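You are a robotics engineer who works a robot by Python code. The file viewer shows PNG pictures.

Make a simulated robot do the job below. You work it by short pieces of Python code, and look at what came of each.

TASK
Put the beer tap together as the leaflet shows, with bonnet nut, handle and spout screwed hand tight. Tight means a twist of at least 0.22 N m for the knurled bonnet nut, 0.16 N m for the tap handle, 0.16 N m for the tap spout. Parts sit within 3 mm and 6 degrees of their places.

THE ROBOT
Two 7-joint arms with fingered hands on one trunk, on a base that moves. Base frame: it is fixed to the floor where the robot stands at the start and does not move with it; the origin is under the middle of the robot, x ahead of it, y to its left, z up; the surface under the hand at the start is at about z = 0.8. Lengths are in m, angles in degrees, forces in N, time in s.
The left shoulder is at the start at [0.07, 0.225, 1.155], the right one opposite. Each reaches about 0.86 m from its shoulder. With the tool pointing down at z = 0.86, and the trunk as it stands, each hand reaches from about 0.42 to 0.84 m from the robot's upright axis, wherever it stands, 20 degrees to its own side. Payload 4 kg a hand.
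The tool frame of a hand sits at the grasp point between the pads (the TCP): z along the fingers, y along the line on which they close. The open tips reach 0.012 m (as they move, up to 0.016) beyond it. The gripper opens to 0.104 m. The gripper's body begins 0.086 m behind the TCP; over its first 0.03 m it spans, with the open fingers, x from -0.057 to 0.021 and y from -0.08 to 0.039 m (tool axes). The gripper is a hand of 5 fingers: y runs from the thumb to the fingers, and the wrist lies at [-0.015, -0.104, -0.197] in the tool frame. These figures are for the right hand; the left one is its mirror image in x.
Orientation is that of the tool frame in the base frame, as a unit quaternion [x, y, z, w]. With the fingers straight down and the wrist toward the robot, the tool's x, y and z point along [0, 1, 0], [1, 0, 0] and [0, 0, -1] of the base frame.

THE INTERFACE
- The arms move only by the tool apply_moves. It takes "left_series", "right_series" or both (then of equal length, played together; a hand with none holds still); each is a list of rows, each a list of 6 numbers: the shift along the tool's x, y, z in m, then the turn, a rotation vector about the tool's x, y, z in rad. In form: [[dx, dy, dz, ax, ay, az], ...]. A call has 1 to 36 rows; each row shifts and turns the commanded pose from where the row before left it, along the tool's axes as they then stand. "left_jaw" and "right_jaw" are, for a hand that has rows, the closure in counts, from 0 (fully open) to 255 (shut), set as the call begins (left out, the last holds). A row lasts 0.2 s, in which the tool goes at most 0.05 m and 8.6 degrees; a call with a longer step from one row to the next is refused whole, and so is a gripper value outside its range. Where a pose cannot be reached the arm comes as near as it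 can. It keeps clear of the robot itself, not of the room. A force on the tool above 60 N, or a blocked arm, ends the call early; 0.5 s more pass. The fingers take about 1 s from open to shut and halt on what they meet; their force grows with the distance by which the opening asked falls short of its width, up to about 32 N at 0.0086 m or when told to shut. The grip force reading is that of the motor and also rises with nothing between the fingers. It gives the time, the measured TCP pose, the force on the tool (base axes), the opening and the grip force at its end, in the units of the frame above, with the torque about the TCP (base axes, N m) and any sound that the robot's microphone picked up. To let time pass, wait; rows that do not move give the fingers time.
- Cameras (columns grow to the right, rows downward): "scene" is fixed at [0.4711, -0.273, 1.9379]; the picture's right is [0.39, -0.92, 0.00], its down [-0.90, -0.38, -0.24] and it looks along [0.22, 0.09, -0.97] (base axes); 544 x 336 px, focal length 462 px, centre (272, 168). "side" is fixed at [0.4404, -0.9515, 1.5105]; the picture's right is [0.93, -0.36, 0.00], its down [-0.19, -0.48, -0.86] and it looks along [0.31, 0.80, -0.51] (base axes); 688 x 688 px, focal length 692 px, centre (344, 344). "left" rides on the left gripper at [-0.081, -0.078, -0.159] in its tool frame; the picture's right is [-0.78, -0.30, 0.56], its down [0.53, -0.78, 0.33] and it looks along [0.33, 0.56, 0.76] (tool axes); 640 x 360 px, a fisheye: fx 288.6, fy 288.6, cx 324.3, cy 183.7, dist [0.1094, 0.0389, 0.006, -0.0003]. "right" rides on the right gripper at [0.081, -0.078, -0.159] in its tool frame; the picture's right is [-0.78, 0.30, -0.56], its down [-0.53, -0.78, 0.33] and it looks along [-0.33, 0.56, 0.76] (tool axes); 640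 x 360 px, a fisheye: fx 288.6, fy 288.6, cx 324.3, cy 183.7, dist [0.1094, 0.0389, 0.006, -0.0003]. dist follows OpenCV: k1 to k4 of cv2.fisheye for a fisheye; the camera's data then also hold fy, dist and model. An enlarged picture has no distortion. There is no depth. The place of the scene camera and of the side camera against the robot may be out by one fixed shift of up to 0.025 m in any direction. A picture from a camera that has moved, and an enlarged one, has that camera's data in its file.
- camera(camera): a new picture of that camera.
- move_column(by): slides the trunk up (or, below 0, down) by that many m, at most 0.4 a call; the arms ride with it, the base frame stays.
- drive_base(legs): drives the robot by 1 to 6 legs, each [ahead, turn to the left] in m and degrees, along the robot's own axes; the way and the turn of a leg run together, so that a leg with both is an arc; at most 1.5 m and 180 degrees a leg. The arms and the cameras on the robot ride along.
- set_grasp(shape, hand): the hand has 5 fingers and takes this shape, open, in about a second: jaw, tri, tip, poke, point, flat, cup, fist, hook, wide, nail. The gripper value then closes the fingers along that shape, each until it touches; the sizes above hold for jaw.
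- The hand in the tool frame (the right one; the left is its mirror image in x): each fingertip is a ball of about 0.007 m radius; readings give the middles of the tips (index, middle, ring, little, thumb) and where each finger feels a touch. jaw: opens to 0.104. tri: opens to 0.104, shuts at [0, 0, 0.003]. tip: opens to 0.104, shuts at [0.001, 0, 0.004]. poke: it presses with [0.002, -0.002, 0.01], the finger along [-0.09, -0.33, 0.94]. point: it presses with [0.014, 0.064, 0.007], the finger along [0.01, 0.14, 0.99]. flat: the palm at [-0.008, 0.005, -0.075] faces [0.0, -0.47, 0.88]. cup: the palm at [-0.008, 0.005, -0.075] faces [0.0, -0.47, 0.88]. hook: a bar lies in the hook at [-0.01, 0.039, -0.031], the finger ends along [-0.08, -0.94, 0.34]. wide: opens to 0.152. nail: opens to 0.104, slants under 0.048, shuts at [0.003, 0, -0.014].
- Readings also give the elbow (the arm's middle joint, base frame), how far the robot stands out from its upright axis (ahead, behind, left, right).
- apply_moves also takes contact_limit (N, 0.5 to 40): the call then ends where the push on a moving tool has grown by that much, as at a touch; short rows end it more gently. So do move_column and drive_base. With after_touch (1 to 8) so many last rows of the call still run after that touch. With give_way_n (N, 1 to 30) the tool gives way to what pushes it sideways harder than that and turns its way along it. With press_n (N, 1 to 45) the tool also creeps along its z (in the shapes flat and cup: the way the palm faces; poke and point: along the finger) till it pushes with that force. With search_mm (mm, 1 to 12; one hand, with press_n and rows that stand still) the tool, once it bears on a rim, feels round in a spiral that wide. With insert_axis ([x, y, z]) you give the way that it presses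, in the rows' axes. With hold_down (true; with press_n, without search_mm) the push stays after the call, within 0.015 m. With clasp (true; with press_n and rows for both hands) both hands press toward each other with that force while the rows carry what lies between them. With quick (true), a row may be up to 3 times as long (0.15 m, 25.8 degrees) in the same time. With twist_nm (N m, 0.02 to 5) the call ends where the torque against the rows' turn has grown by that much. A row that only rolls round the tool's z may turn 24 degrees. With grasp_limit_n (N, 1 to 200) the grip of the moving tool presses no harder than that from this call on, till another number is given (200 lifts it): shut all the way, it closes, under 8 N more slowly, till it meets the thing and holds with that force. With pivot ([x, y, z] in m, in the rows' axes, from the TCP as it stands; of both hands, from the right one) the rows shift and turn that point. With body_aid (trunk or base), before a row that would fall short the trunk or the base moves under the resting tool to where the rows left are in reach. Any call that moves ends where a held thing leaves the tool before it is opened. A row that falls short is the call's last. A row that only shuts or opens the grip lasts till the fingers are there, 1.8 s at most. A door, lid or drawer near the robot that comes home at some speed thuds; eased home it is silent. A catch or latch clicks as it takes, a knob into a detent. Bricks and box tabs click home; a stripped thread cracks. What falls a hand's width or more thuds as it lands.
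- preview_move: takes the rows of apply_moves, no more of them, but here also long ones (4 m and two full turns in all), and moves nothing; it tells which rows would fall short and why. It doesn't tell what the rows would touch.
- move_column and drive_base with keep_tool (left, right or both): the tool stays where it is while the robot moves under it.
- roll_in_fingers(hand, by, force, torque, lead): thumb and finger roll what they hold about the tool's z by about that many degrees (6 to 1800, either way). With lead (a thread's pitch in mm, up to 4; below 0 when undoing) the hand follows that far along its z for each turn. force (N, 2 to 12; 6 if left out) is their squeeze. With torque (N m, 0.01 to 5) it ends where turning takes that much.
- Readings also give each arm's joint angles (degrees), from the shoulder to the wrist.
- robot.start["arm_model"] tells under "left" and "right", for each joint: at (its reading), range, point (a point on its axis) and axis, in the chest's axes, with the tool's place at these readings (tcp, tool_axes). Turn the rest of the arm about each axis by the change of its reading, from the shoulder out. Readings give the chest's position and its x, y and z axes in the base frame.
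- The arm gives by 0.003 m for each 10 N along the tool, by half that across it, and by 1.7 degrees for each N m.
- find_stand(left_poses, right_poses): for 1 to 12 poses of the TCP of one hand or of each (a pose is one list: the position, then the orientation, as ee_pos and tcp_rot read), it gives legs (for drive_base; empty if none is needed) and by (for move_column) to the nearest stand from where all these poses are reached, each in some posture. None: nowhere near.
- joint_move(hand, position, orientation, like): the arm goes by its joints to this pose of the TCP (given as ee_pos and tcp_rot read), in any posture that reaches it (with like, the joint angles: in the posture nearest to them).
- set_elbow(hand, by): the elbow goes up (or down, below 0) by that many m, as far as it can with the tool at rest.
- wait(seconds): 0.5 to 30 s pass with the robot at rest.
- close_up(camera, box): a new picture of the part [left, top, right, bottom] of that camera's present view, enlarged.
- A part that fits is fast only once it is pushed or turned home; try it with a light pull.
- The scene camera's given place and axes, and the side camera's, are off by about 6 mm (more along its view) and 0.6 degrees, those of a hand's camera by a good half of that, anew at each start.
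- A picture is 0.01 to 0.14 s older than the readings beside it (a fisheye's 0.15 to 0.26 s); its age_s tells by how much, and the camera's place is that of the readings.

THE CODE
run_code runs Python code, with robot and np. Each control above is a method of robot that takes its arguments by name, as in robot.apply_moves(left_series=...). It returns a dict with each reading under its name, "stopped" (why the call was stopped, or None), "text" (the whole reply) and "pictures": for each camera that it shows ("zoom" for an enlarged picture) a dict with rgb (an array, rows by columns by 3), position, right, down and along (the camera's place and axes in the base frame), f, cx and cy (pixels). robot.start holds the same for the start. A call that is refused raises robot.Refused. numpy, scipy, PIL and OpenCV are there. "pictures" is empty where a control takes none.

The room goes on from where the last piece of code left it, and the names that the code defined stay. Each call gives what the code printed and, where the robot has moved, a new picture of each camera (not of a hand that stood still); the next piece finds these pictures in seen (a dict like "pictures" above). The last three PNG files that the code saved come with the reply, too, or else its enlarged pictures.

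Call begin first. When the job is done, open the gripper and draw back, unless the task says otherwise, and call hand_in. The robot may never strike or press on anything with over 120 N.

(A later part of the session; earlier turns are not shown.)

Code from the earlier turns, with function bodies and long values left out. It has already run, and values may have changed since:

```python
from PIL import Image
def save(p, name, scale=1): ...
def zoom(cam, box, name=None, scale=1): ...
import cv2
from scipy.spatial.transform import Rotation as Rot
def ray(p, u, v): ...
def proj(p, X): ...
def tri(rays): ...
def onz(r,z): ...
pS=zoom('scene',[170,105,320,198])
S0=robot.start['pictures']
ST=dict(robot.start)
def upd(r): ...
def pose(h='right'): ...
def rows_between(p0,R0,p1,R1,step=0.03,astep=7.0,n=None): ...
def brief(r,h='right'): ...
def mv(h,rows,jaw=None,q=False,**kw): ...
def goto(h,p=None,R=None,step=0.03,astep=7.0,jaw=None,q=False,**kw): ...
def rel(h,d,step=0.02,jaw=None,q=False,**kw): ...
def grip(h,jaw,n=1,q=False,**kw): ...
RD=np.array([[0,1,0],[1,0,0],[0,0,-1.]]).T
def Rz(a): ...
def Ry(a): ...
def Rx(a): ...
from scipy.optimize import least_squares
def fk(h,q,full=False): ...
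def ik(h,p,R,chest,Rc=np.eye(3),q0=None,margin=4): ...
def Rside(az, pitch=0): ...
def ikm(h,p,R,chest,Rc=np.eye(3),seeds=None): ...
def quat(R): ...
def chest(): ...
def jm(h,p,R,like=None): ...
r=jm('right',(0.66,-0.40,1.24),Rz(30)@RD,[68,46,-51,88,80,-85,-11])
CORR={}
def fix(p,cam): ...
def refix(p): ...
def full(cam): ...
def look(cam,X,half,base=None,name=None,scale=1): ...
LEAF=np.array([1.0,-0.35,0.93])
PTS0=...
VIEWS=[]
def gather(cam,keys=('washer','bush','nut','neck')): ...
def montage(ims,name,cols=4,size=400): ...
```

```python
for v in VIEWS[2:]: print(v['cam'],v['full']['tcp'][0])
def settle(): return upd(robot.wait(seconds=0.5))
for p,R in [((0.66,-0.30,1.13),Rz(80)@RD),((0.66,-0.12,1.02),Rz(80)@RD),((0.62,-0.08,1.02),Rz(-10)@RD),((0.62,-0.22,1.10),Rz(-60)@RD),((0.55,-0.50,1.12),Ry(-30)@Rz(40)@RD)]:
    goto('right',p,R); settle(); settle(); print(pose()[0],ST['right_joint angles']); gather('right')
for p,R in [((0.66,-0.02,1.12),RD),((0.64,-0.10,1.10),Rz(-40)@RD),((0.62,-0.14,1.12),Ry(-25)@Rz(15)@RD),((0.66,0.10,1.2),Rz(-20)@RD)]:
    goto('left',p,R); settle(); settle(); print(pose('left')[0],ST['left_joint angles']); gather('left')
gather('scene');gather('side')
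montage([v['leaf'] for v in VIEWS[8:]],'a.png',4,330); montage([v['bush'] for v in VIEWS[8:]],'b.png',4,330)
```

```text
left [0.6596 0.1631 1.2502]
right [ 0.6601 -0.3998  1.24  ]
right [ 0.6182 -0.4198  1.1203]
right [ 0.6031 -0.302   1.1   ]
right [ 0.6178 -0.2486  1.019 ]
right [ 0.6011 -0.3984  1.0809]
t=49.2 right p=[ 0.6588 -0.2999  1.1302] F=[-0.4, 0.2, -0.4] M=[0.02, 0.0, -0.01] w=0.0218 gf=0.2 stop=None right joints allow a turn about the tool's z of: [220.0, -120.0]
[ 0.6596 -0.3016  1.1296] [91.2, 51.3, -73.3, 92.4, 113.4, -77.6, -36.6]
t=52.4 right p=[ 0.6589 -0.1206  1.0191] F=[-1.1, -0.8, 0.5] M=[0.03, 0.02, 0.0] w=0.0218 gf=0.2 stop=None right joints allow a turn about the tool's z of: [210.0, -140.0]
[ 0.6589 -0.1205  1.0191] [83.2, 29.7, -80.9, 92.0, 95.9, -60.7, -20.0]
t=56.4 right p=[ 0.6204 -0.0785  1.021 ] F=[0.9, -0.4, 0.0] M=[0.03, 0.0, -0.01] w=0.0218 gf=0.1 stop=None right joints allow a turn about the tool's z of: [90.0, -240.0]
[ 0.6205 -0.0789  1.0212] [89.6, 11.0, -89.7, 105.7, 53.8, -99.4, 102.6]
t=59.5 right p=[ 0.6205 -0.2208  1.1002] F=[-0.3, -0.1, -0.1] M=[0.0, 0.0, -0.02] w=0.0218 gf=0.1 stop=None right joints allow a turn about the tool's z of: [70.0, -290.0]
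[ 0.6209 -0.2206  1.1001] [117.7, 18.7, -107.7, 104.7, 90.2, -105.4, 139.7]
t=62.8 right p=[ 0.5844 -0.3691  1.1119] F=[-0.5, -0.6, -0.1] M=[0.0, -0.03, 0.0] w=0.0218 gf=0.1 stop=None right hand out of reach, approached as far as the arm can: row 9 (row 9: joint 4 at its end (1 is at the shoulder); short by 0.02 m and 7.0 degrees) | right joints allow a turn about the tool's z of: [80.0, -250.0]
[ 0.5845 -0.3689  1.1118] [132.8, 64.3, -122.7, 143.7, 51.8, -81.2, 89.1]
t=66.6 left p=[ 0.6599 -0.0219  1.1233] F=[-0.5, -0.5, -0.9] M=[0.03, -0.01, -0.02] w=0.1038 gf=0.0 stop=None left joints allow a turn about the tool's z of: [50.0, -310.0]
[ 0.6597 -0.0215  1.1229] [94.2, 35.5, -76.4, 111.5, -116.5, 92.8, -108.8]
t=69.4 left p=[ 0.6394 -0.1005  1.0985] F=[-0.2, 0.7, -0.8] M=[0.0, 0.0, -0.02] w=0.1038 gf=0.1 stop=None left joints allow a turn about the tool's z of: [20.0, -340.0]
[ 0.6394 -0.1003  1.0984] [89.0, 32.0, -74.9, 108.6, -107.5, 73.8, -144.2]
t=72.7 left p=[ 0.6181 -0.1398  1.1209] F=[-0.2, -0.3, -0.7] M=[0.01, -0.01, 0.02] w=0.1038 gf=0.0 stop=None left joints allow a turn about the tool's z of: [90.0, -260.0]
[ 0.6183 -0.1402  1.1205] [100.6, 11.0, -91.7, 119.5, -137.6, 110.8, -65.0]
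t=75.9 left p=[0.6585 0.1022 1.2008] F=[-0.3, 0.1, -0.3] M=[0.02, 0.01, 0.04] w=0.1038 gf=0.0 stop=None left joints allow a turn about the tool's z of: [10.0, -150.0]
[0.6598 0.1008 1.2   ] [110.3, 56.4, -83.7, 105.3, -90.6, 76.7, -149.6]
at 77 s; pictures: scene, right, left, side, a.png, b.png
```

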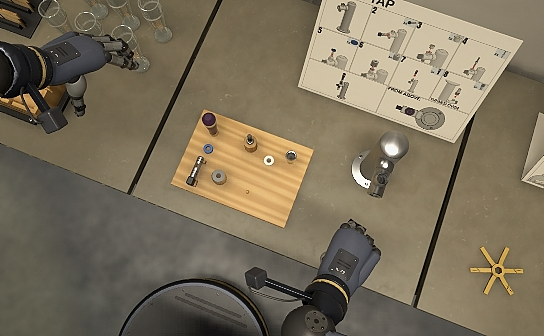

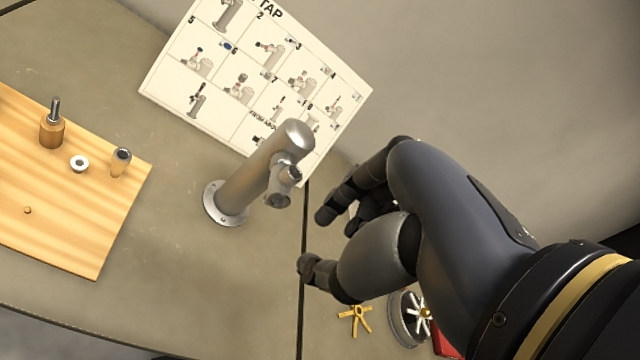

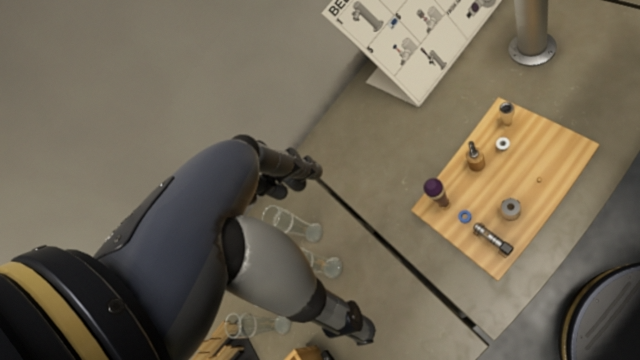

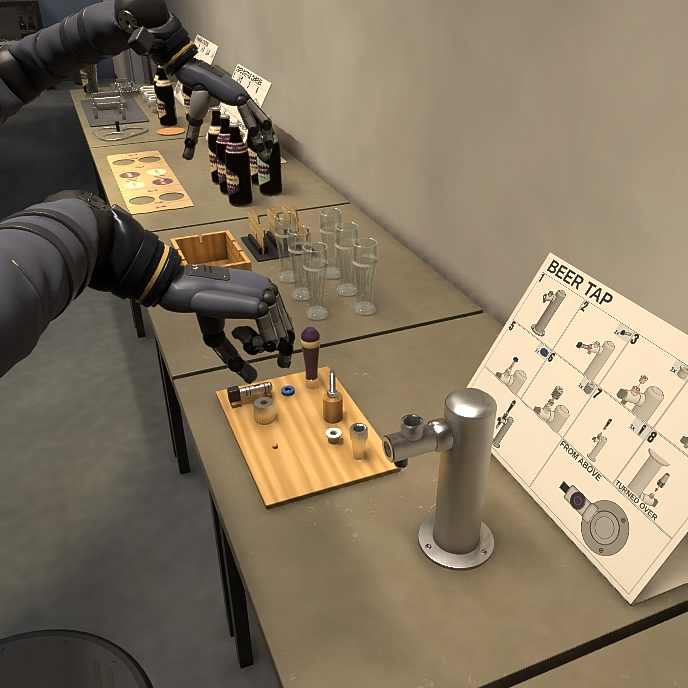

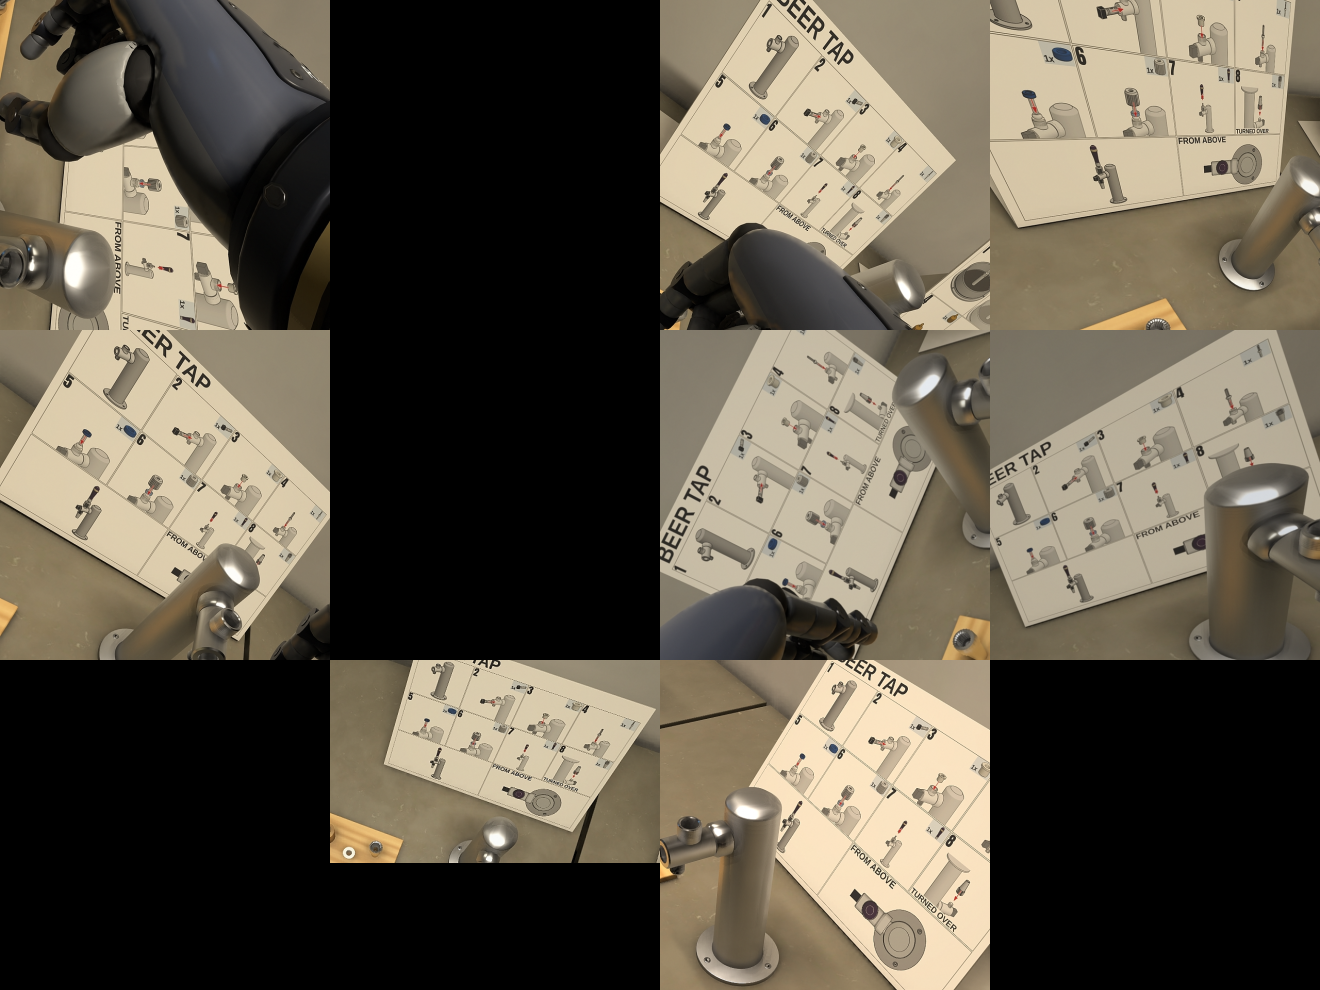

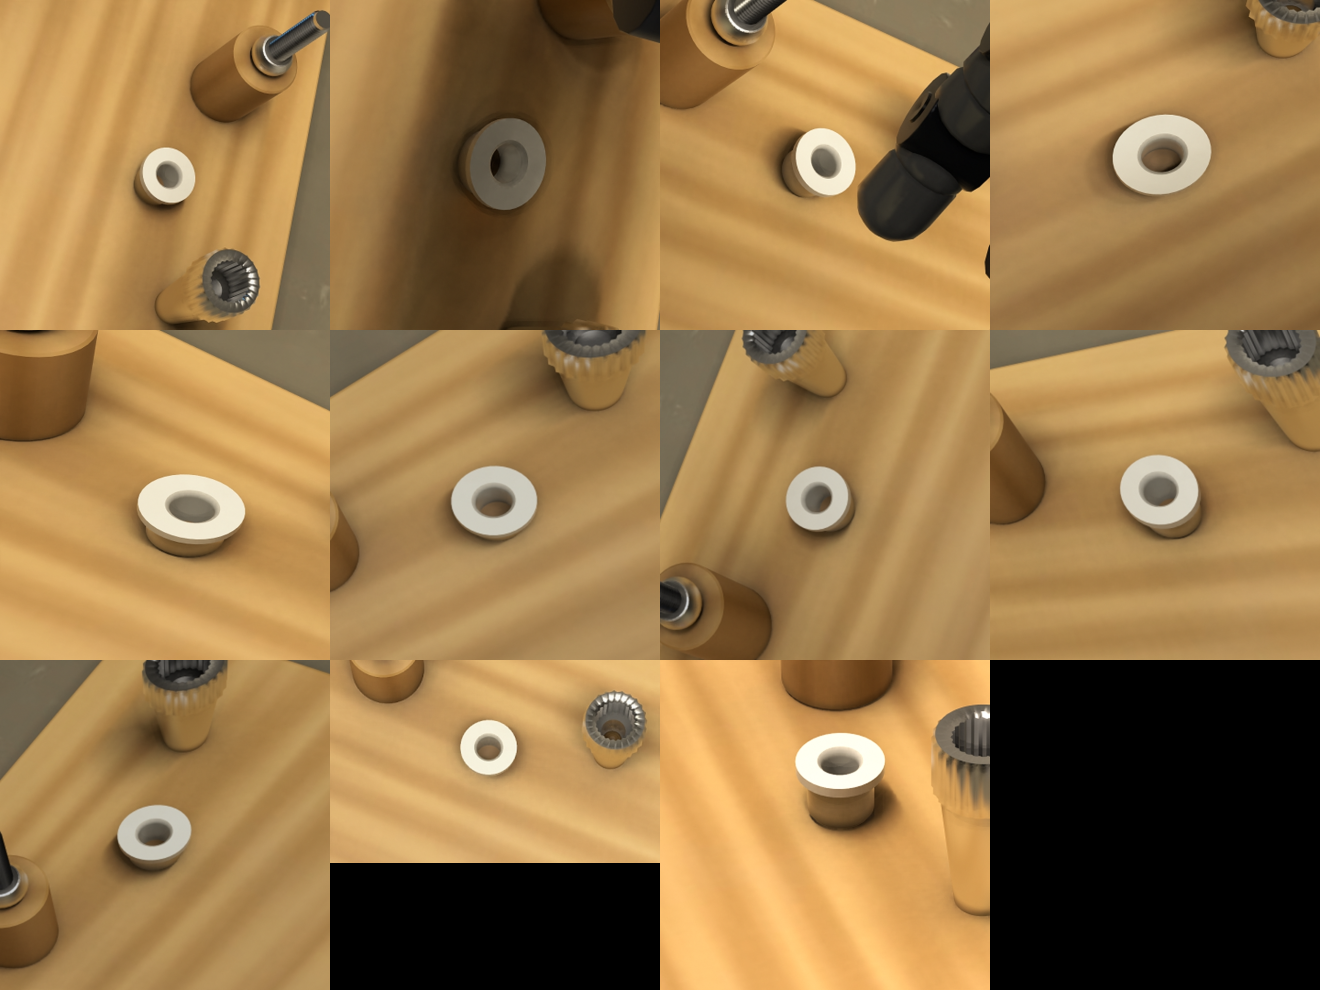

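```python
import pickle
sh=np.array([-0.002,-0.003,-0.02])
A=onz(ray(S0['scene'],298,88),0.823)+sh; B=onz(ray(S0['scene'],458,143),0.823)+sh
ex=(B-A)/np.linalg.norm(B-A)
o,d=ray(S0['side'],550,253); o=o+sh; t=((A-o)@ex)/(d@ex); T=o+t*d
ey=(T-A)/np.linalg.norm(T-A); print(A,B,T)
RES=0.0006; W_=int(np.linalg.norm(B-A)/RES); H_=int(np.linalg.norm(T-A)/RES)
def plane_pt(uv): 
    uv=np.atleast_2d(uv); return T+np.outer(uv[:,0]*RES,ex)-np.outer(uv[:,1]*RES,ey)
gu,gv=np.meshgrid(np.arange(W_),np.arange(H_)); GP=plane_pt(np.c_[gu.ravel(),gv.ravel()])
def rect(p):
    uv=proj(p,GP).reshape(H_,W_,2).astype(np.float32)-0.5
    g=cv2.cvtColor(np.asarray(p['rgb']).astype(np.uint8),cv2.COLOR_RGB2GRAY)
    return cv2.GaussianBlur(cv2.remap(g,uv[...,0],uv[...,1],cv2.INTER_CUBIC),(0,0),1.2)
RECT={i:rect(v['leaf']) for i,v in enumerate(VIEWS) if v['leaf'] is not None}
ref=RECT[17]
fe=cv2.goodFeaturesToTrack(ref,120,0.05,22).reshape(-1,2).astype(int)
OBS=[]; hw=20; sw=45
for i,im in RECT.items():
    if i in (0,1): continue
    cand=[]
    imp=cv2.copyMakeBorder(im,sw+hw,sw+hw,sw+hw,sw+hw,cv2.BORDER_CONSTANT,0)
    for j,(u,v) in enumerate(fe):
        if u<hw or v<hw or u>=W_-hw or v>=H_-hw: continue
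        tp=ref[v-hw:v+hw+1,u-hw:u+hw+1]
        if tp.min()==0: continue
        win=imp[v:v+2*(sw+hw)+1,u:u+2*(sw+hw)+1]
        m=cv2.matchTemplate(win,tp,cv2.TM_CCOEFF_NORMED); _,mx,_,(x,y)=cv2.minMaxLoc(m)
        if mx<0.88 or x in (0,2*sw) or y in (0,2*sw): continue
        dx=0.5*(m[y,x-1]-m[y,x+1])/(m[y,x-1]-2*mx+m[y,x+1]); dy=0.5*(m[y-1,x]-m[y+1,x])/(m[y-1,x]-2*mx+m[y+1,x])
        cand.append((j,u,v,u+x-sw+dx,v+y-sw+dy))
    if len(cand)<8: print(i,'few',len(cand)); continue
    c=np.array(cand); Hh,inl=cv2.findHomography(c[:,1:3],c[:,3:5],cv2.RANSAC,1.0)
    c=c[inl.ravel()>0]; print(i,VIEWS[i]['cam'],len(cand),len(c))
    for row in c: OBS.append((i,'leaf',('L',int(row[0])),proj(VIEWS[i]['leaf'],plane_pt(row[3:5]))))
def circfit(P):
    Am=np.c_[2*P[:,0],2*P[:,1],np.ones(len(P))]; s=np.linalg.lstsq(Am,(P[:,:2]**2).sum(1),rcond=None)[0]
    r=np.sqrt(s[2]+s[0]**2+s[1]**2); return s[:2],r,np.std(np.linalg.norm(P[:,:2]-s[:2],axis=1)-r)
def topface(p,kind,z):
    a=np.asarray(p['rgb']).astype(np.float32); a=cv2.GaussianBlur(a,(0,0),1.0)
    if kind=='bush': s=a[...,2]*(a[...,2]>0.7*a[...,0])
    else: s=a[...,2]*(a[...,2]>1.4*a[...,0])
    s2=cv2.erode(s,np.ones((7,7))); mx=s2.max()
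    m=(s>mx*0.85).astype(np.uint8); m=cv2.morphologyEx(m,cv2.MORPH_OPEN,np.ones((3,3)))
    cs,_=cv2.findContours(m,cv2.RETR_EXTERNAL,cv2.CHAIN_APPROX_NONE)
    if not cs: return None
    c=max(cs,key=cv2.contourArea).reshape(-1,2)+0.5
    P=np.array([onz(ray(p,u,v),z) for u,v in c]); return circfit(P)
for kind,z in [('bush',0.828),('washer',0.817)]:
    for i,v in enumerate(VIEWS):
        if v[kind] is None or i in (0,1): continue
        o=topface(v[kind],kind,z)
        if o is None: continue
        c,r,e=o; print(kind,i,v['cam'],c,round(r*1000,2),round(e*1000,2))
        if e<0.0003 and 0.009<r<0.014: OBS.append((i,kind,kind,proj(v[kind],[c[0],c[1],z])))
```

```text
[ 0.9407 -0.1497  0.803 ] [ 0.96   -0.5769  0.803 ] [ 1.1003 -0.1425  1.0616]
3 right 52 50
4 right 87 82
5 right 92 88
6 right 72 67
7 right 62 58
8 right 26 26
10 right 100 96
11 right 90 86
12 right 92 86
14 left 98 94
15 left 93 87
17 scene 111 111
18 side 93 88
bush 2 left [ 0.7271 -0.1586] 11.89 0.07
bush 3 right [ 0.7317 -0.1635] 11.77 0.07
bush 4 right [ 0.7303 -0.1635] 11.8 0.05
bush 5 right [ 0.7305 -0.1608] 11.85 0.05
bush 6 right [ 0.7294 -0.163 ] 11.71 0.05
bush 7 right [ 0.7315 -0.1651] 11.8 0.07
bush 8 right [ 0.7313 -0.1637] 11.67 0.07
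bush 9 right [ 0.7336 -0.1608] 9.33 2.49
bush 10 right [ 0.7298 -0.1593] 11.72 0.06
bush 11 right [ 0.7303 -0.16  ] 11.75 0.06
bush 12 right [ 0.7293 -0.1638] 11.8 0.05
bush 13 left [ 0.7265 -0.1594] 11.91 0.05
bush 14 left [ 0.7301 -0.1572] 11.91 0.06
bush 15 left [ 0.7278 -0.1626] 11.89 0.05
bush 16 left [ 0.7294 -0.1572] 11.86 0.07
bush 17 scene [ 0.7334 -0.1537] 12.06 0.08
bush 18 side [ 0.7429 -0.1338] 12.25 0.06
washer 2 left [ 0.7002 -0.0074] 10.94 0.07
washer 3 right [ 0.7044 -0.0117] 10.98 0.13
washer 4 right [ 0.7034 -0.0122] 11.06 0.22
washer 6 right [ 0.703  -0.0129] 11.04 0.18
washer 7 right [ 0.7053 -0.0136] 11.18 0.26
washer 8 right [ 0.704  -0.0126] 10.86 0.12
washer 9 right [ 0.7039 -0.0101] 9.2 1.98
washer 10 right [ 0.7032 -0.0098] 10.84 0.07
washer 11 right [ 0.7032 -0.0095] 10.77 0.07
washer 13 left [ 0.6999 -0.0072] 10.94 0.09
washer 14 left [ 0.7035 -0.0043] 11.04 0.11
washer 15 left [ 0.7032 -0.0119] 8.17 2.37
washer 16 left [ 0.7024 -0.0057] 10.97 0.08
washer 17 scene [0.7049 0.001 ] 11.1 0.09
washer 18 side [0.7161 0.0242] 11.57 0.36
at 77 s; pictures: none, as the robot has not moved
```

```python
CAMS=['right','left','scene','side']
def BA(OBS,verbose=True,sig_pose=(0.0003,0.0006)):
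    ids=sorted({o[2] for o in OBS},key=str); cnt={k:sum(o[2]==k for o in OBS) for k in ids}; ids=[k for k in ids if cnt[k]>=4]
    OB=[o for o in OBS if o[2] in ids]
    vi=sorted({o[0] for o in OB if VIEWS[o[0]]['cam'] in ('left','right')})
    # raw rays
    O=[];D=[]
    for i,key,pid,uv in OB:
        p=dict(VIEWS[i][key]); p.update(p['raw']); o,d=ray(p,*uv); O.append(o);D.append(d)
    O=np.array(O);D=np.array(D); I=np.array([o[0] for o in OB]); P=np.array([ids.index(o[2]) for o in OB])
    Wt=np.array([1/0.0006 if o[1]=='leaf' else 1/0.00025 for o in OB])
    def rays(x):
        O2=O.copy();D2=D.copy()
        for i in set(I):
            cam=VIEWS[i]['cam'];c=x[6*CAMS.index(cam):][:6].copy();m=I==i
            if cam in ('left','right'):
                Rt=VIEWS[i]['full']['tcp'][1]; c=c+x[24+6*vi.index(i):][:6]; dp=Rt@c[:3]; rv=Rt@c[3:]
            else: dp=c[:3];rv=c[3:]
            O2[m]+=dp;D2[m]=Rot.from_rotvec(rv).apply(D[m])
        M=np.eye(3)-D2[:,:,None]*D2[:,None,:]
        A_=np.zeros((len(ids),3,3));b_=np.zeros((len(ids),3)); np.add.at(A_,P,M);np.add.at(b_,P,np.einsum('nij,nj->ni',M,O2))
        X=np.linalg.solve(A_,b_[...,None])[...,0]
        return X,np.einsum('nij,nj->ni',M,X[P]-O2)
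    pri=np.r_[np.tile([.004]*3+[.007]*3,2),np.tile([.02]*3+[.012]*3,2),np.tile([sig_pose[0]]*3+[sig_pose[1]]*3,len(vi))]
    def f(x): return np.r_[(rays(x)[1]*Wt[:,None]).ravel(),x/pri]
    s=least_squares(f,np.zeros(len(pri)),x_scale=pri,loss='soft_l1')
    X,e=rays(s.x); cov=np.linalg.inv(s.jac.T@s.jac)
    for k,c in enumerate(CAMS):
        CORR[c]=s.x[6*k:6*k+6]; print(c,(CORR[c][:3]*1000).round(2),np.degrees(CORR[c][3:]).round(3),'+-',(np.sqrt(np.diag(cov))[6*k:6*k+3]*1000).round(2))
    for i in sorted(set(I)):
        print(i,VIEWS[i]['cam'],'rms mm',round(1000*np.sqrt((e[I==i]**2).sum(1).mean()),2), (s.x[24+6*vi.index(i):][:6]*1000).round(2) if i in vi else '')
    return {k:X[j] for j,k in enumerate(ids)}
XP=BA(OBS); print(XP['bush'],XP['washer'])
```

```text
right [ 1.76 -0.26 -4.91] [-0.095 -0.053  0.112] +- [0.41 0.42 0.85]
left [1.08 4.45 0.45] [-0.052 -0.254  0.045] +- [0.59 0.63 0.91]
scene [  7.96  -4.12 -17.5 ] [ 0.018  0.249 -0.313] +- [2.32 1.79 1.61]
side [  4.04  -6.51 -11.54] [-0.226  0.324  0.23 ] +- [2.17 1.89 1.86]
2 left rms mm 0.12 [ 0.02  0.19 -0.06 -0.55 -0.   -0.17]
3 right rms mm 0.1 [ 0.11 -0.07  0.3   0.94  0.01 -0.41]
4 right rms mm 0.07 [-0.34 -0.52 -0.39 -0.08 -0.36  0.23]
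5 right rms mm 0.07 [-0.65  0.2   0.85  0.45 -0.44  1.49]
6 right rms mm 0.08 [ 0.45 -0.02 -0.35 -0.36 -0.13 -0.65]
7 right rms mm 0.08 [ 0.26  0.04  0.32  0.41  0.48 -0.42]
8 right rms mm 0.13 [-0.13 -0.07 -0.09 -0.03 -0.35  0.71]
10 right rms mm 0.05 [0.03 0.11 0.16 0.23 0.62 0.04]
11 right rms mm 0.08 [ 0.07 -0.08 -0.37 -1.32  0.03 -0.51]
12 right rms mm 0.07 [-0.01  0.24 -0.1  -0.74  0.27  0.28]
13 left rms mm 0.24 [-0.1   0.5  -0.12 -1.14 -0.22 -0.02]
14 left rms mm 0.09 [ 0.   -0.08  0.13  0.28 -0.09 -0.14]
15 left rms mm 0.08 [ 0.31 -0.19  0.02  0.36  2.14  0.16]
16 left rms mm 0.1 [-0.16 -0.19  0.02  0.46 -0.35  0.18]
17 scene rms mm 0.08 
18 side rms mm 0.07 
[ 0.733  -0.1608  0.8275] [ 0.7055 -0.0088  0.818 ]
at 77 s; pictures: none, as the robot has not moved
```

```python
for v in VIEWS:
    for k,p in v.items():
        if isinstance(p,dict): refix(p)
def circ(c,n,r,N=72):
    n=np.array(n,float);n/=np.linalg.norm(n);a=np.cross(n,[0,1,0] if abs(n[1])<.9 else [1,0,0]);a/=np.linalg.norm(a);b=np.cross(n,a)
    t=np.linspace(0,2*np.pi,N,endpoint=False); return np.array(c)+r*(np.outer(np.cos(t),a)+np.outer(np.sin(t),b))
def crop(p,X,half,size=600):
    """re-centred virtual picture of p round X"""
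    o=np.array(p['position']);al=np.array(X)-o;dist=np.linalg.norm(al);al/=dist
    up=np.array([0,0,1.]) if abs(al[2])<0.93 else np.array([1.,0,0])
    rt=np.cross(al,up);rt/=np.linalg.norm(rt);dn=np.cross(al,rt)
    q={'position':o,'right':rt,'down':dn,'along':al,'f':size/2/(half/dist),'cx':size/2,'cy':size/2}
    u,v=np.meshgrid(np.arange(size)+.5,np.arange(size)+.5)
    P=o+al+np.outer((u.ravel()-size/2)/q['f'],rt)+np.outer((v.ravel()-size/2)/q['f'],dn)
    uv=proj(p,P).reshape(size,size,2).astype(np.float32)-0.5
    q['rgb']=cv2.remap(np.asarray(p['rgb']).astype(np.uint8),uv[...,0],uv[...,1],cv2.INTER_CUBIC); return q
def over(p,curves,cols=None,gamma=1.0):
    a=np.asarray(p['rgb']).astype(np.uint8).copy()
    if gamma!=1: a=(255*(a/255.)**gamma).astype(np.uint8)
    C=cols or [(255,0,0),(0,255,0),(0,200,255),(255,0,255),(255,255,0)]
    for i,c in enumerate(curves):
        for u,v in np.atleast_2d(proj(p,c)):
            if abs(u)<5000 and abs(v)<5000: cv2.circle(a,(int((u-.5)*16),int((v-.5)*16)),14,C[i%len(C)],-1,cv2.LINE_AA,4)
    return a
pS2=look('scene',(0.73,-0.40,1.0),0.05); pD2=look('side',(0.73,-0.40,1.0),0.06)
NV=[pS2,pD2]+[VIEWS[i]['neck'] for i in (4,5,7,8,12,14,15)]
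CR=[crop(p,(0.73,-0.402,1.0),0.045,500) for p in NV if p is not None]
montage(CR,'a.png',3,500); print(len(CR))
```

```text
8
at 77 s; pictures: a.png
```

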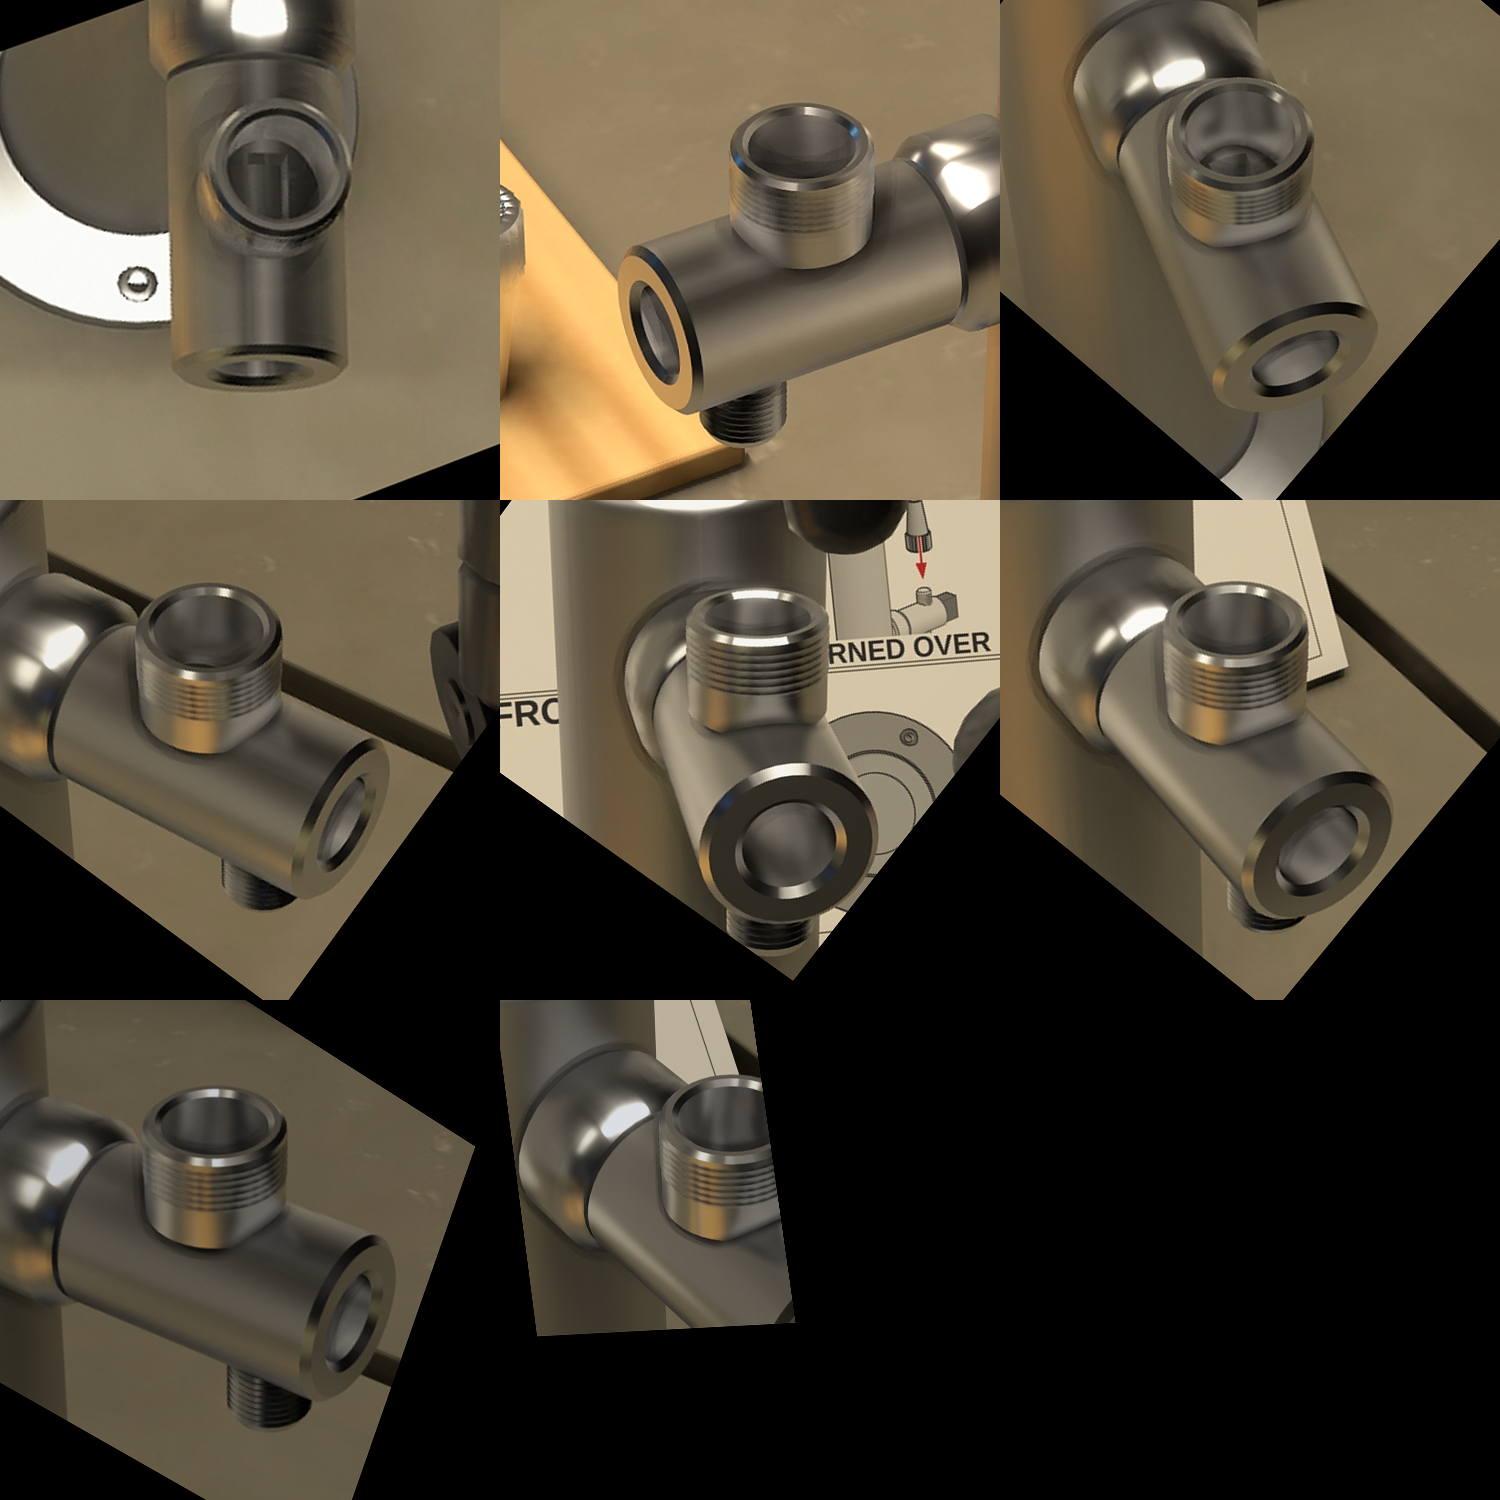

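```python
def mtri(CR,pts,cols=3,size=500):
    rr=[]
    for u,v in pts:
        i=int(v//size)*cols+int(u//size); rr.append(ray(CR[i],u%size,v%size))
    X,e=tri(rr); print(X,(np.array(e)*1000).round(2)); return X
NECK=mtri(CR,[(281,166),(802,143),(1245,127),(209,624),(758,613),(1236,621),(215,1123)])
BORE=mtri(CR,[(260,372),(655,334),(1296,364),(343,822),(791,850),(1320,850),(351,1322)])
print(np.degrees(np.arctan2(*(NECK-BORE)[1::-1])))
TAZ=np.degrees(np.arctan2(*(NECK-BORE)[1::-1])); AX=Rz(TAZ)@[1,0,0]; UP=np.array([0,0,1.])
NIP=BORE+AX*0.016+[0,0,-0.028]
def tapcurves(): return [circ(NECK,UP,0.0118),circ(NECK,UP,0.0102),circ(BORE,AX,0.0092),circ(BORE,AX,0.0142),circ(NIP,UP,0.008),circ(BORE+AX*0.054,AX,0.016)]
montage([over(c,tapcurves()) for c in CR[:7]],'a.png',3,500)
```

```text
[ 0.7396 -0.4045  1.0225] [0.16 0.45 0.27 1.16 0.57 0.69 0.25]
[ 0.7101 -0.4048  0.9903] [0.39 0.67 1.02 1.15 0.93 0.16 0.29]
0.5831314711371409
at 77 s; pictures: a.png
```

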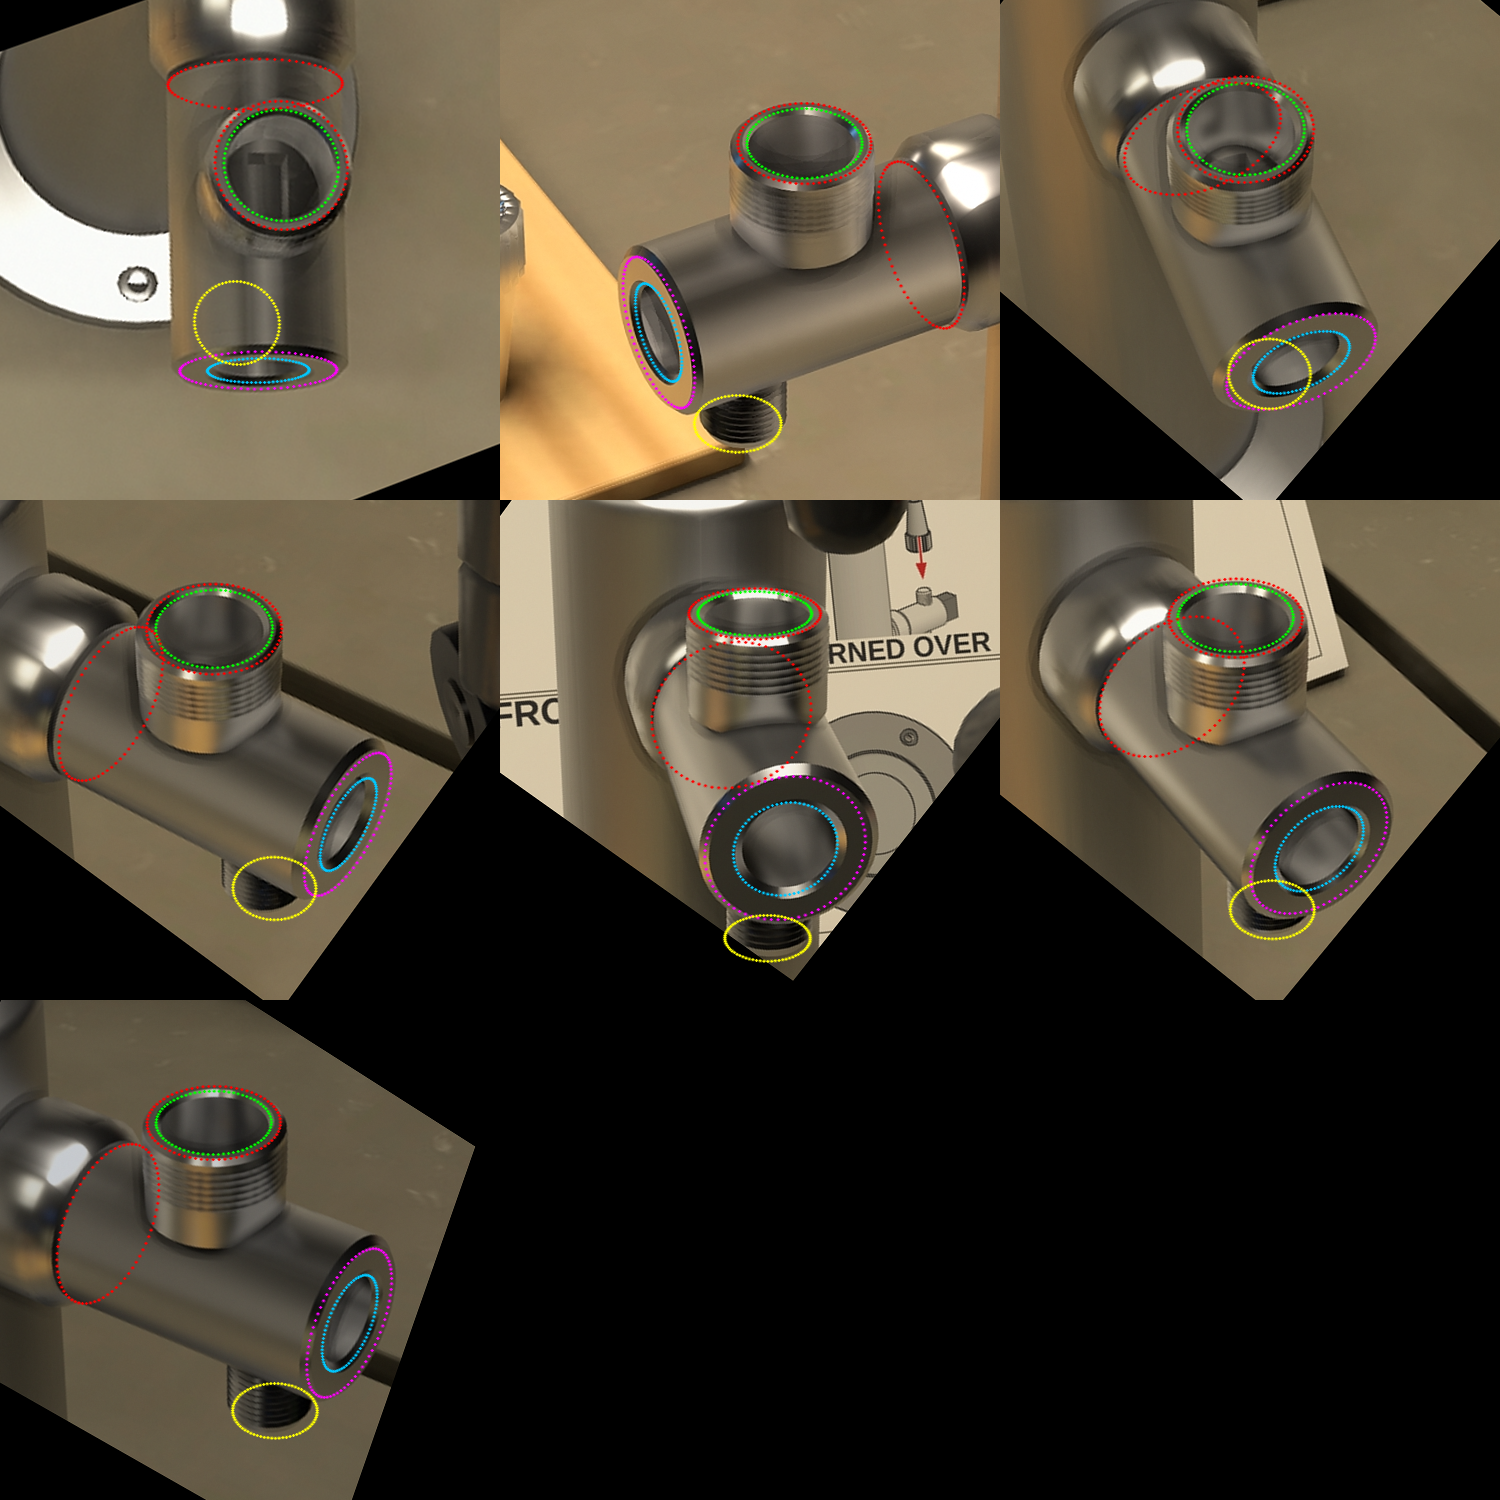

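```python
TAZ=1.3; AX=Rz(TAZ)@[1,0,0]; NIP=np.array([0.728,-0.4045,0.963])
CMD={}
def go(h,p=None,R=None,step=0.03,astep=7.0,jaw=None,tol=0.0004,q=False,**kw):
    p0,R0=pose(h); p1=p0 if p is None else np.array(p,float); R1=R0 if R is None else R
    r=goto(h,p1,R1,step,astep,jaw=jaw,q=True,**kw)
    if r['stopped'] or 'out of reach' in r['text']: brief(r,h); return r
    for it in range(3):
        r=settle(); pp,RR=pose(h)
        ea=np.degrees(np.linalg.norm(Rot.from_matrix(RR.T@R1).as_rotvec()))
        if np.linalg.norm(pp-p1)<tol and ea<0.3: break
        if it==2: break
        r=goto(h,p1,R1,q=True,**kw)
        if r['stopped']: break
    if not q: brief(r,h); print('   err',((pose(h)[0]-p1)*1000).round(1),'q',ST[h+'_joint angles'])
    return r
RS=Ry(-30)@Rz(90)@RD
go('right',(0.63,-0.2,1.08),Rz(60)@RD)
go('right',(0.60,-0.02,0.98),RS,jaw=160)
X=np.array([0.645,0.0,0.83])
SV=[look(c,X,0.06) for c in ['side','right','left']]+[VIEWS[17]['washer']]
pS3=fix(pS,'scene'); SV[3]=pS3
CR=[crop(p,X,0.05,700) for p in SV]; montage(CR,'a.png',2,700)
```

```text
t=82.1 right p=[ 0.6297 -0.1985  1.0785] F=[0.0, -1.1, 0.9] M=[0.02, 0.01, 0.04] w=0.0218 gf=0.1 stop=None left_mean force: [0.01, 0.33, -0.01] | right_mean force: [-0.25, -0.08, 0.15]
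   err [-0.3  1.5 -1.5] q [117.9, 43.2, -115.2, 110.7, 104.3, -41.5, 3.7]
t=86.2 right p=[ 0.6002 -0.0202  0.9804] F=[-0.3, -0.4, 0.5] M=[0.02, 0.0, -0.03] w=0.0382 gf=0.1 stop=None left_mean force: [-0.1, -0.28, -0.28] | right_mean force: [0.25, 0.15, -0.66]
   err [ 0.2 -0.2  0.4] q [104.7, 14.3, -115.3, 111.5, 48.2, -35.4, 26.2]
at 86 s; pictures: scene, right, side, a.png
```

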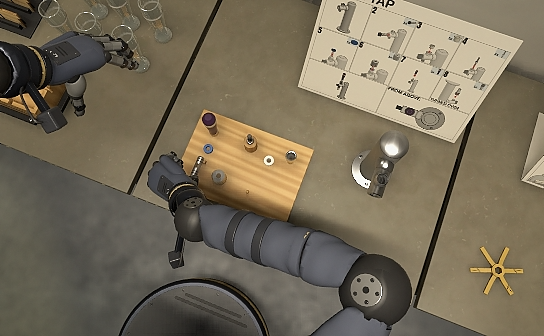

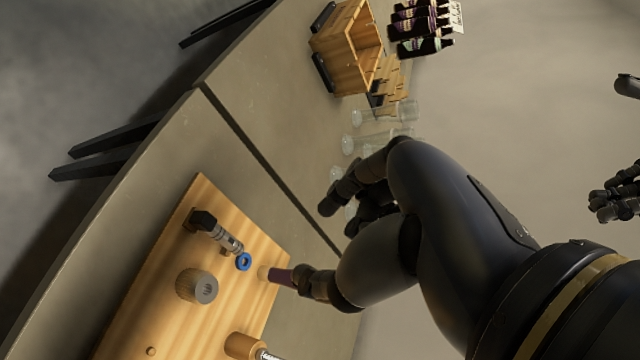

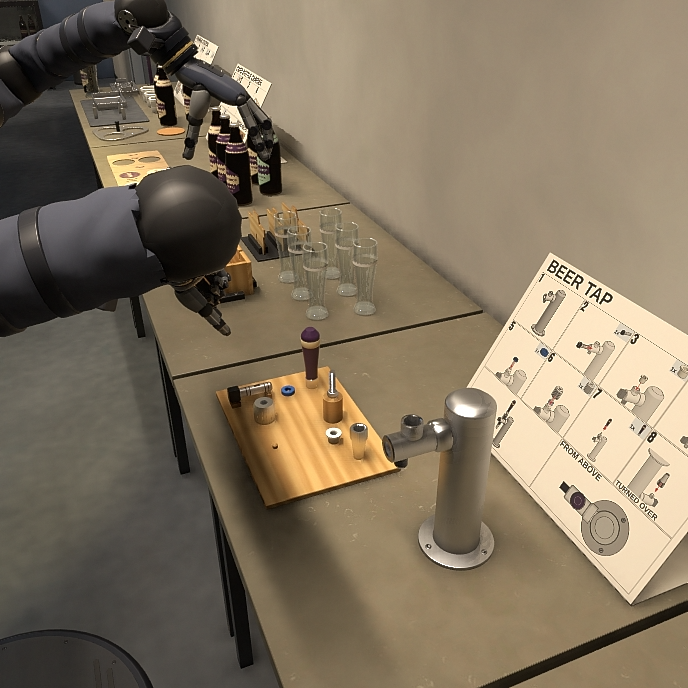

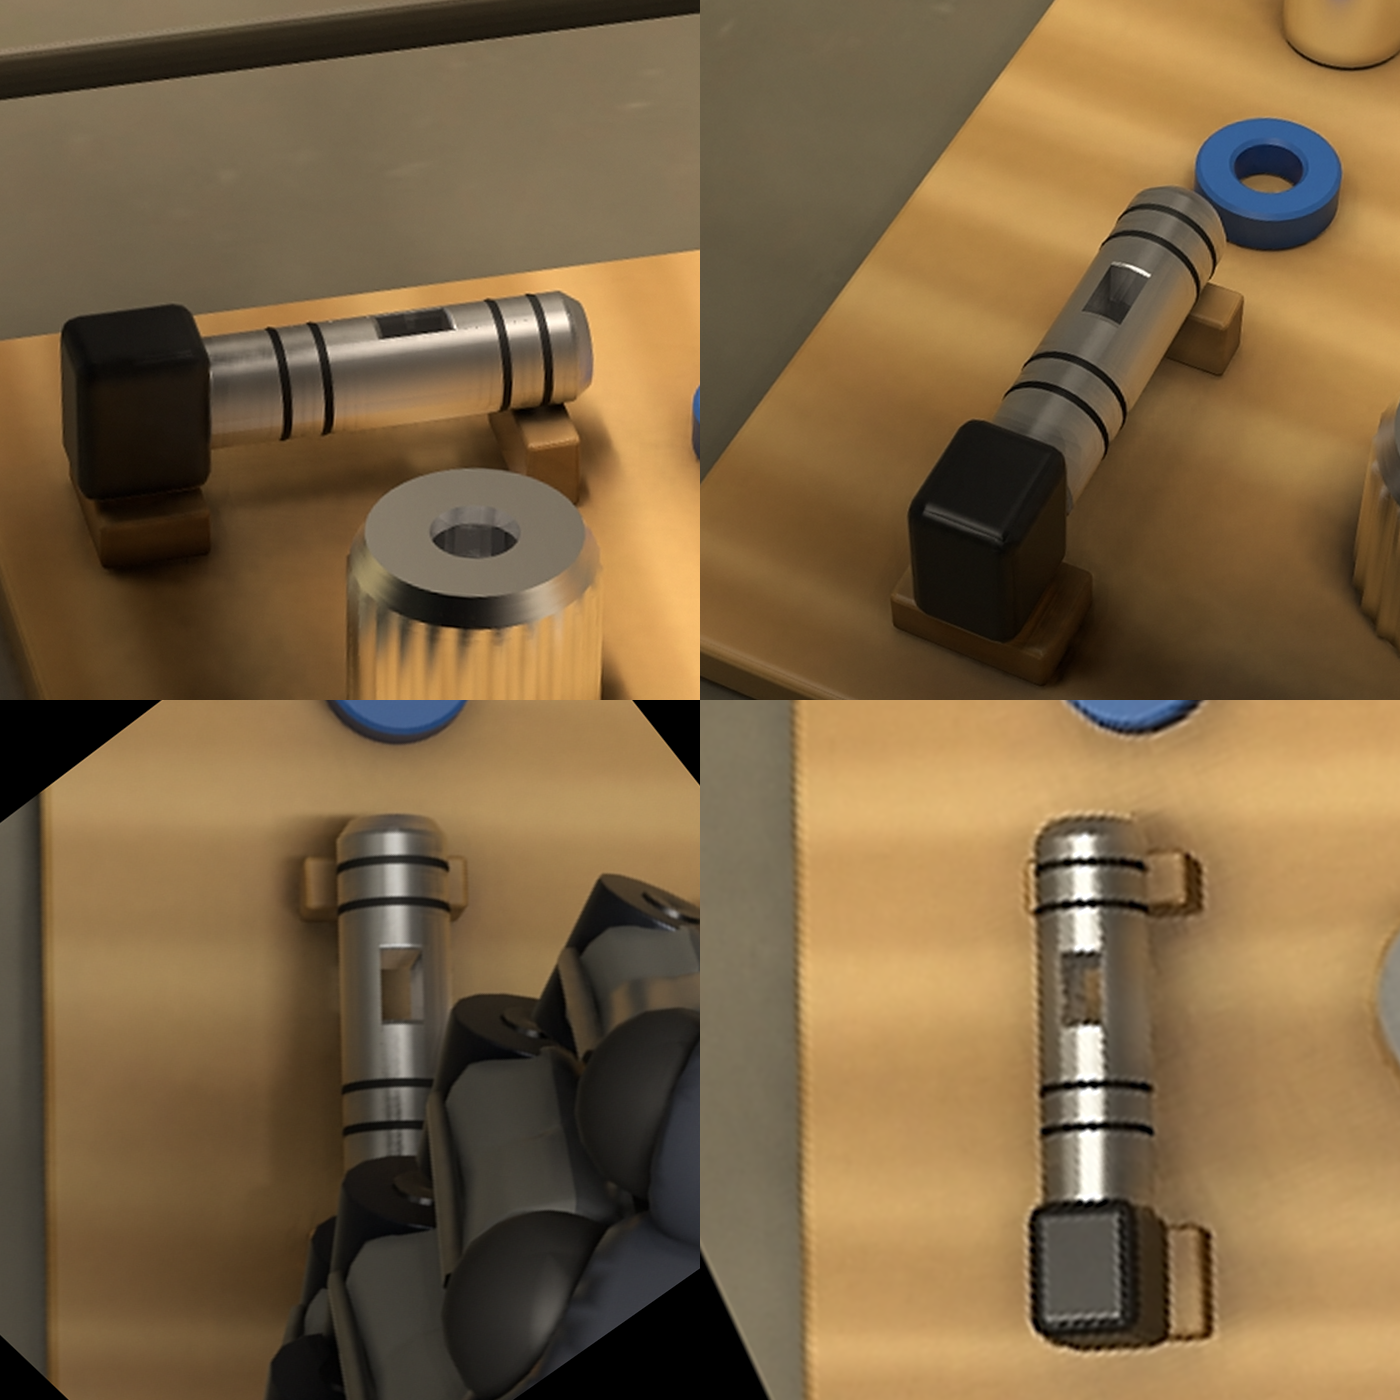

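```python
slot=mtri(CR,[(415,322),(1117,292),(402,986),(1080,990)],2,700)
kt=mtri(CR,[(135,335),(988,470),(1081,1265)],2,700)
def line(a,b,N=20): return np.linspace(np.array(a,float),np.array(b,float),N)
def shaftcurves(O,R):
    # O: centre of knob's inner face on the axis; R: columns = axis, left, up
    ax=R[:,0]; cs=[np.vstack([circ(O+ax*s,ax,0.0079,40) for s in RINGS]),circ(O+ax*SLEN,ax,0.0055,30)]
    sl=[O+R@[a,b,0.0073] for a,b in [(SLOT-.0055,-.003),(SLOT+.0055,-.003),(SLOT+.0055,.003),(SLOT-.0055,.003)]]
    cs.append(np.vstack([line(sl[i],sl[(i+1)%4],8) for i in range(4)]))
    kb=[]
    for z in (-.013,.013):
        q=[O+R@[a,b,z] for a,b in [(-.02,-.008),(0,-.008),(0,.008),(-.02,.008)]]; kb+=[line(q[i],q[(i+1)%4],10) for i in range(4)]
    cs.append(np.vstack(kb)); return cs
d=slot-kt; saz=np.degrees(np.arctan2(d[1],d[0])); print(saz,np.linalg.norm(d[:2]))
SLOT=0.030; SLEN=0.055; RINGS=[0.010,0.016,0.042,0.048]
SO=np.r_[(slot-Rz(saz)@[SLOT,0,0])[:2],slot[2]-0.0073]; print(SO)
montage([over(c,shaftcurves(SO,Rz(saz))) for c in CR],'a.png',2,700)
```

```text
[ 0.6528 -0.0066  0.8381] [0.29 0.13 0.25 0.55]
[ 0.6126 -0.0075  0.8425] [0.31 0.51 0.24]
1.3601673494662336 0.040167329458476224
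[ 0.6228 -0.0073  0.8308]
at 86 s; pictures: a.png
```

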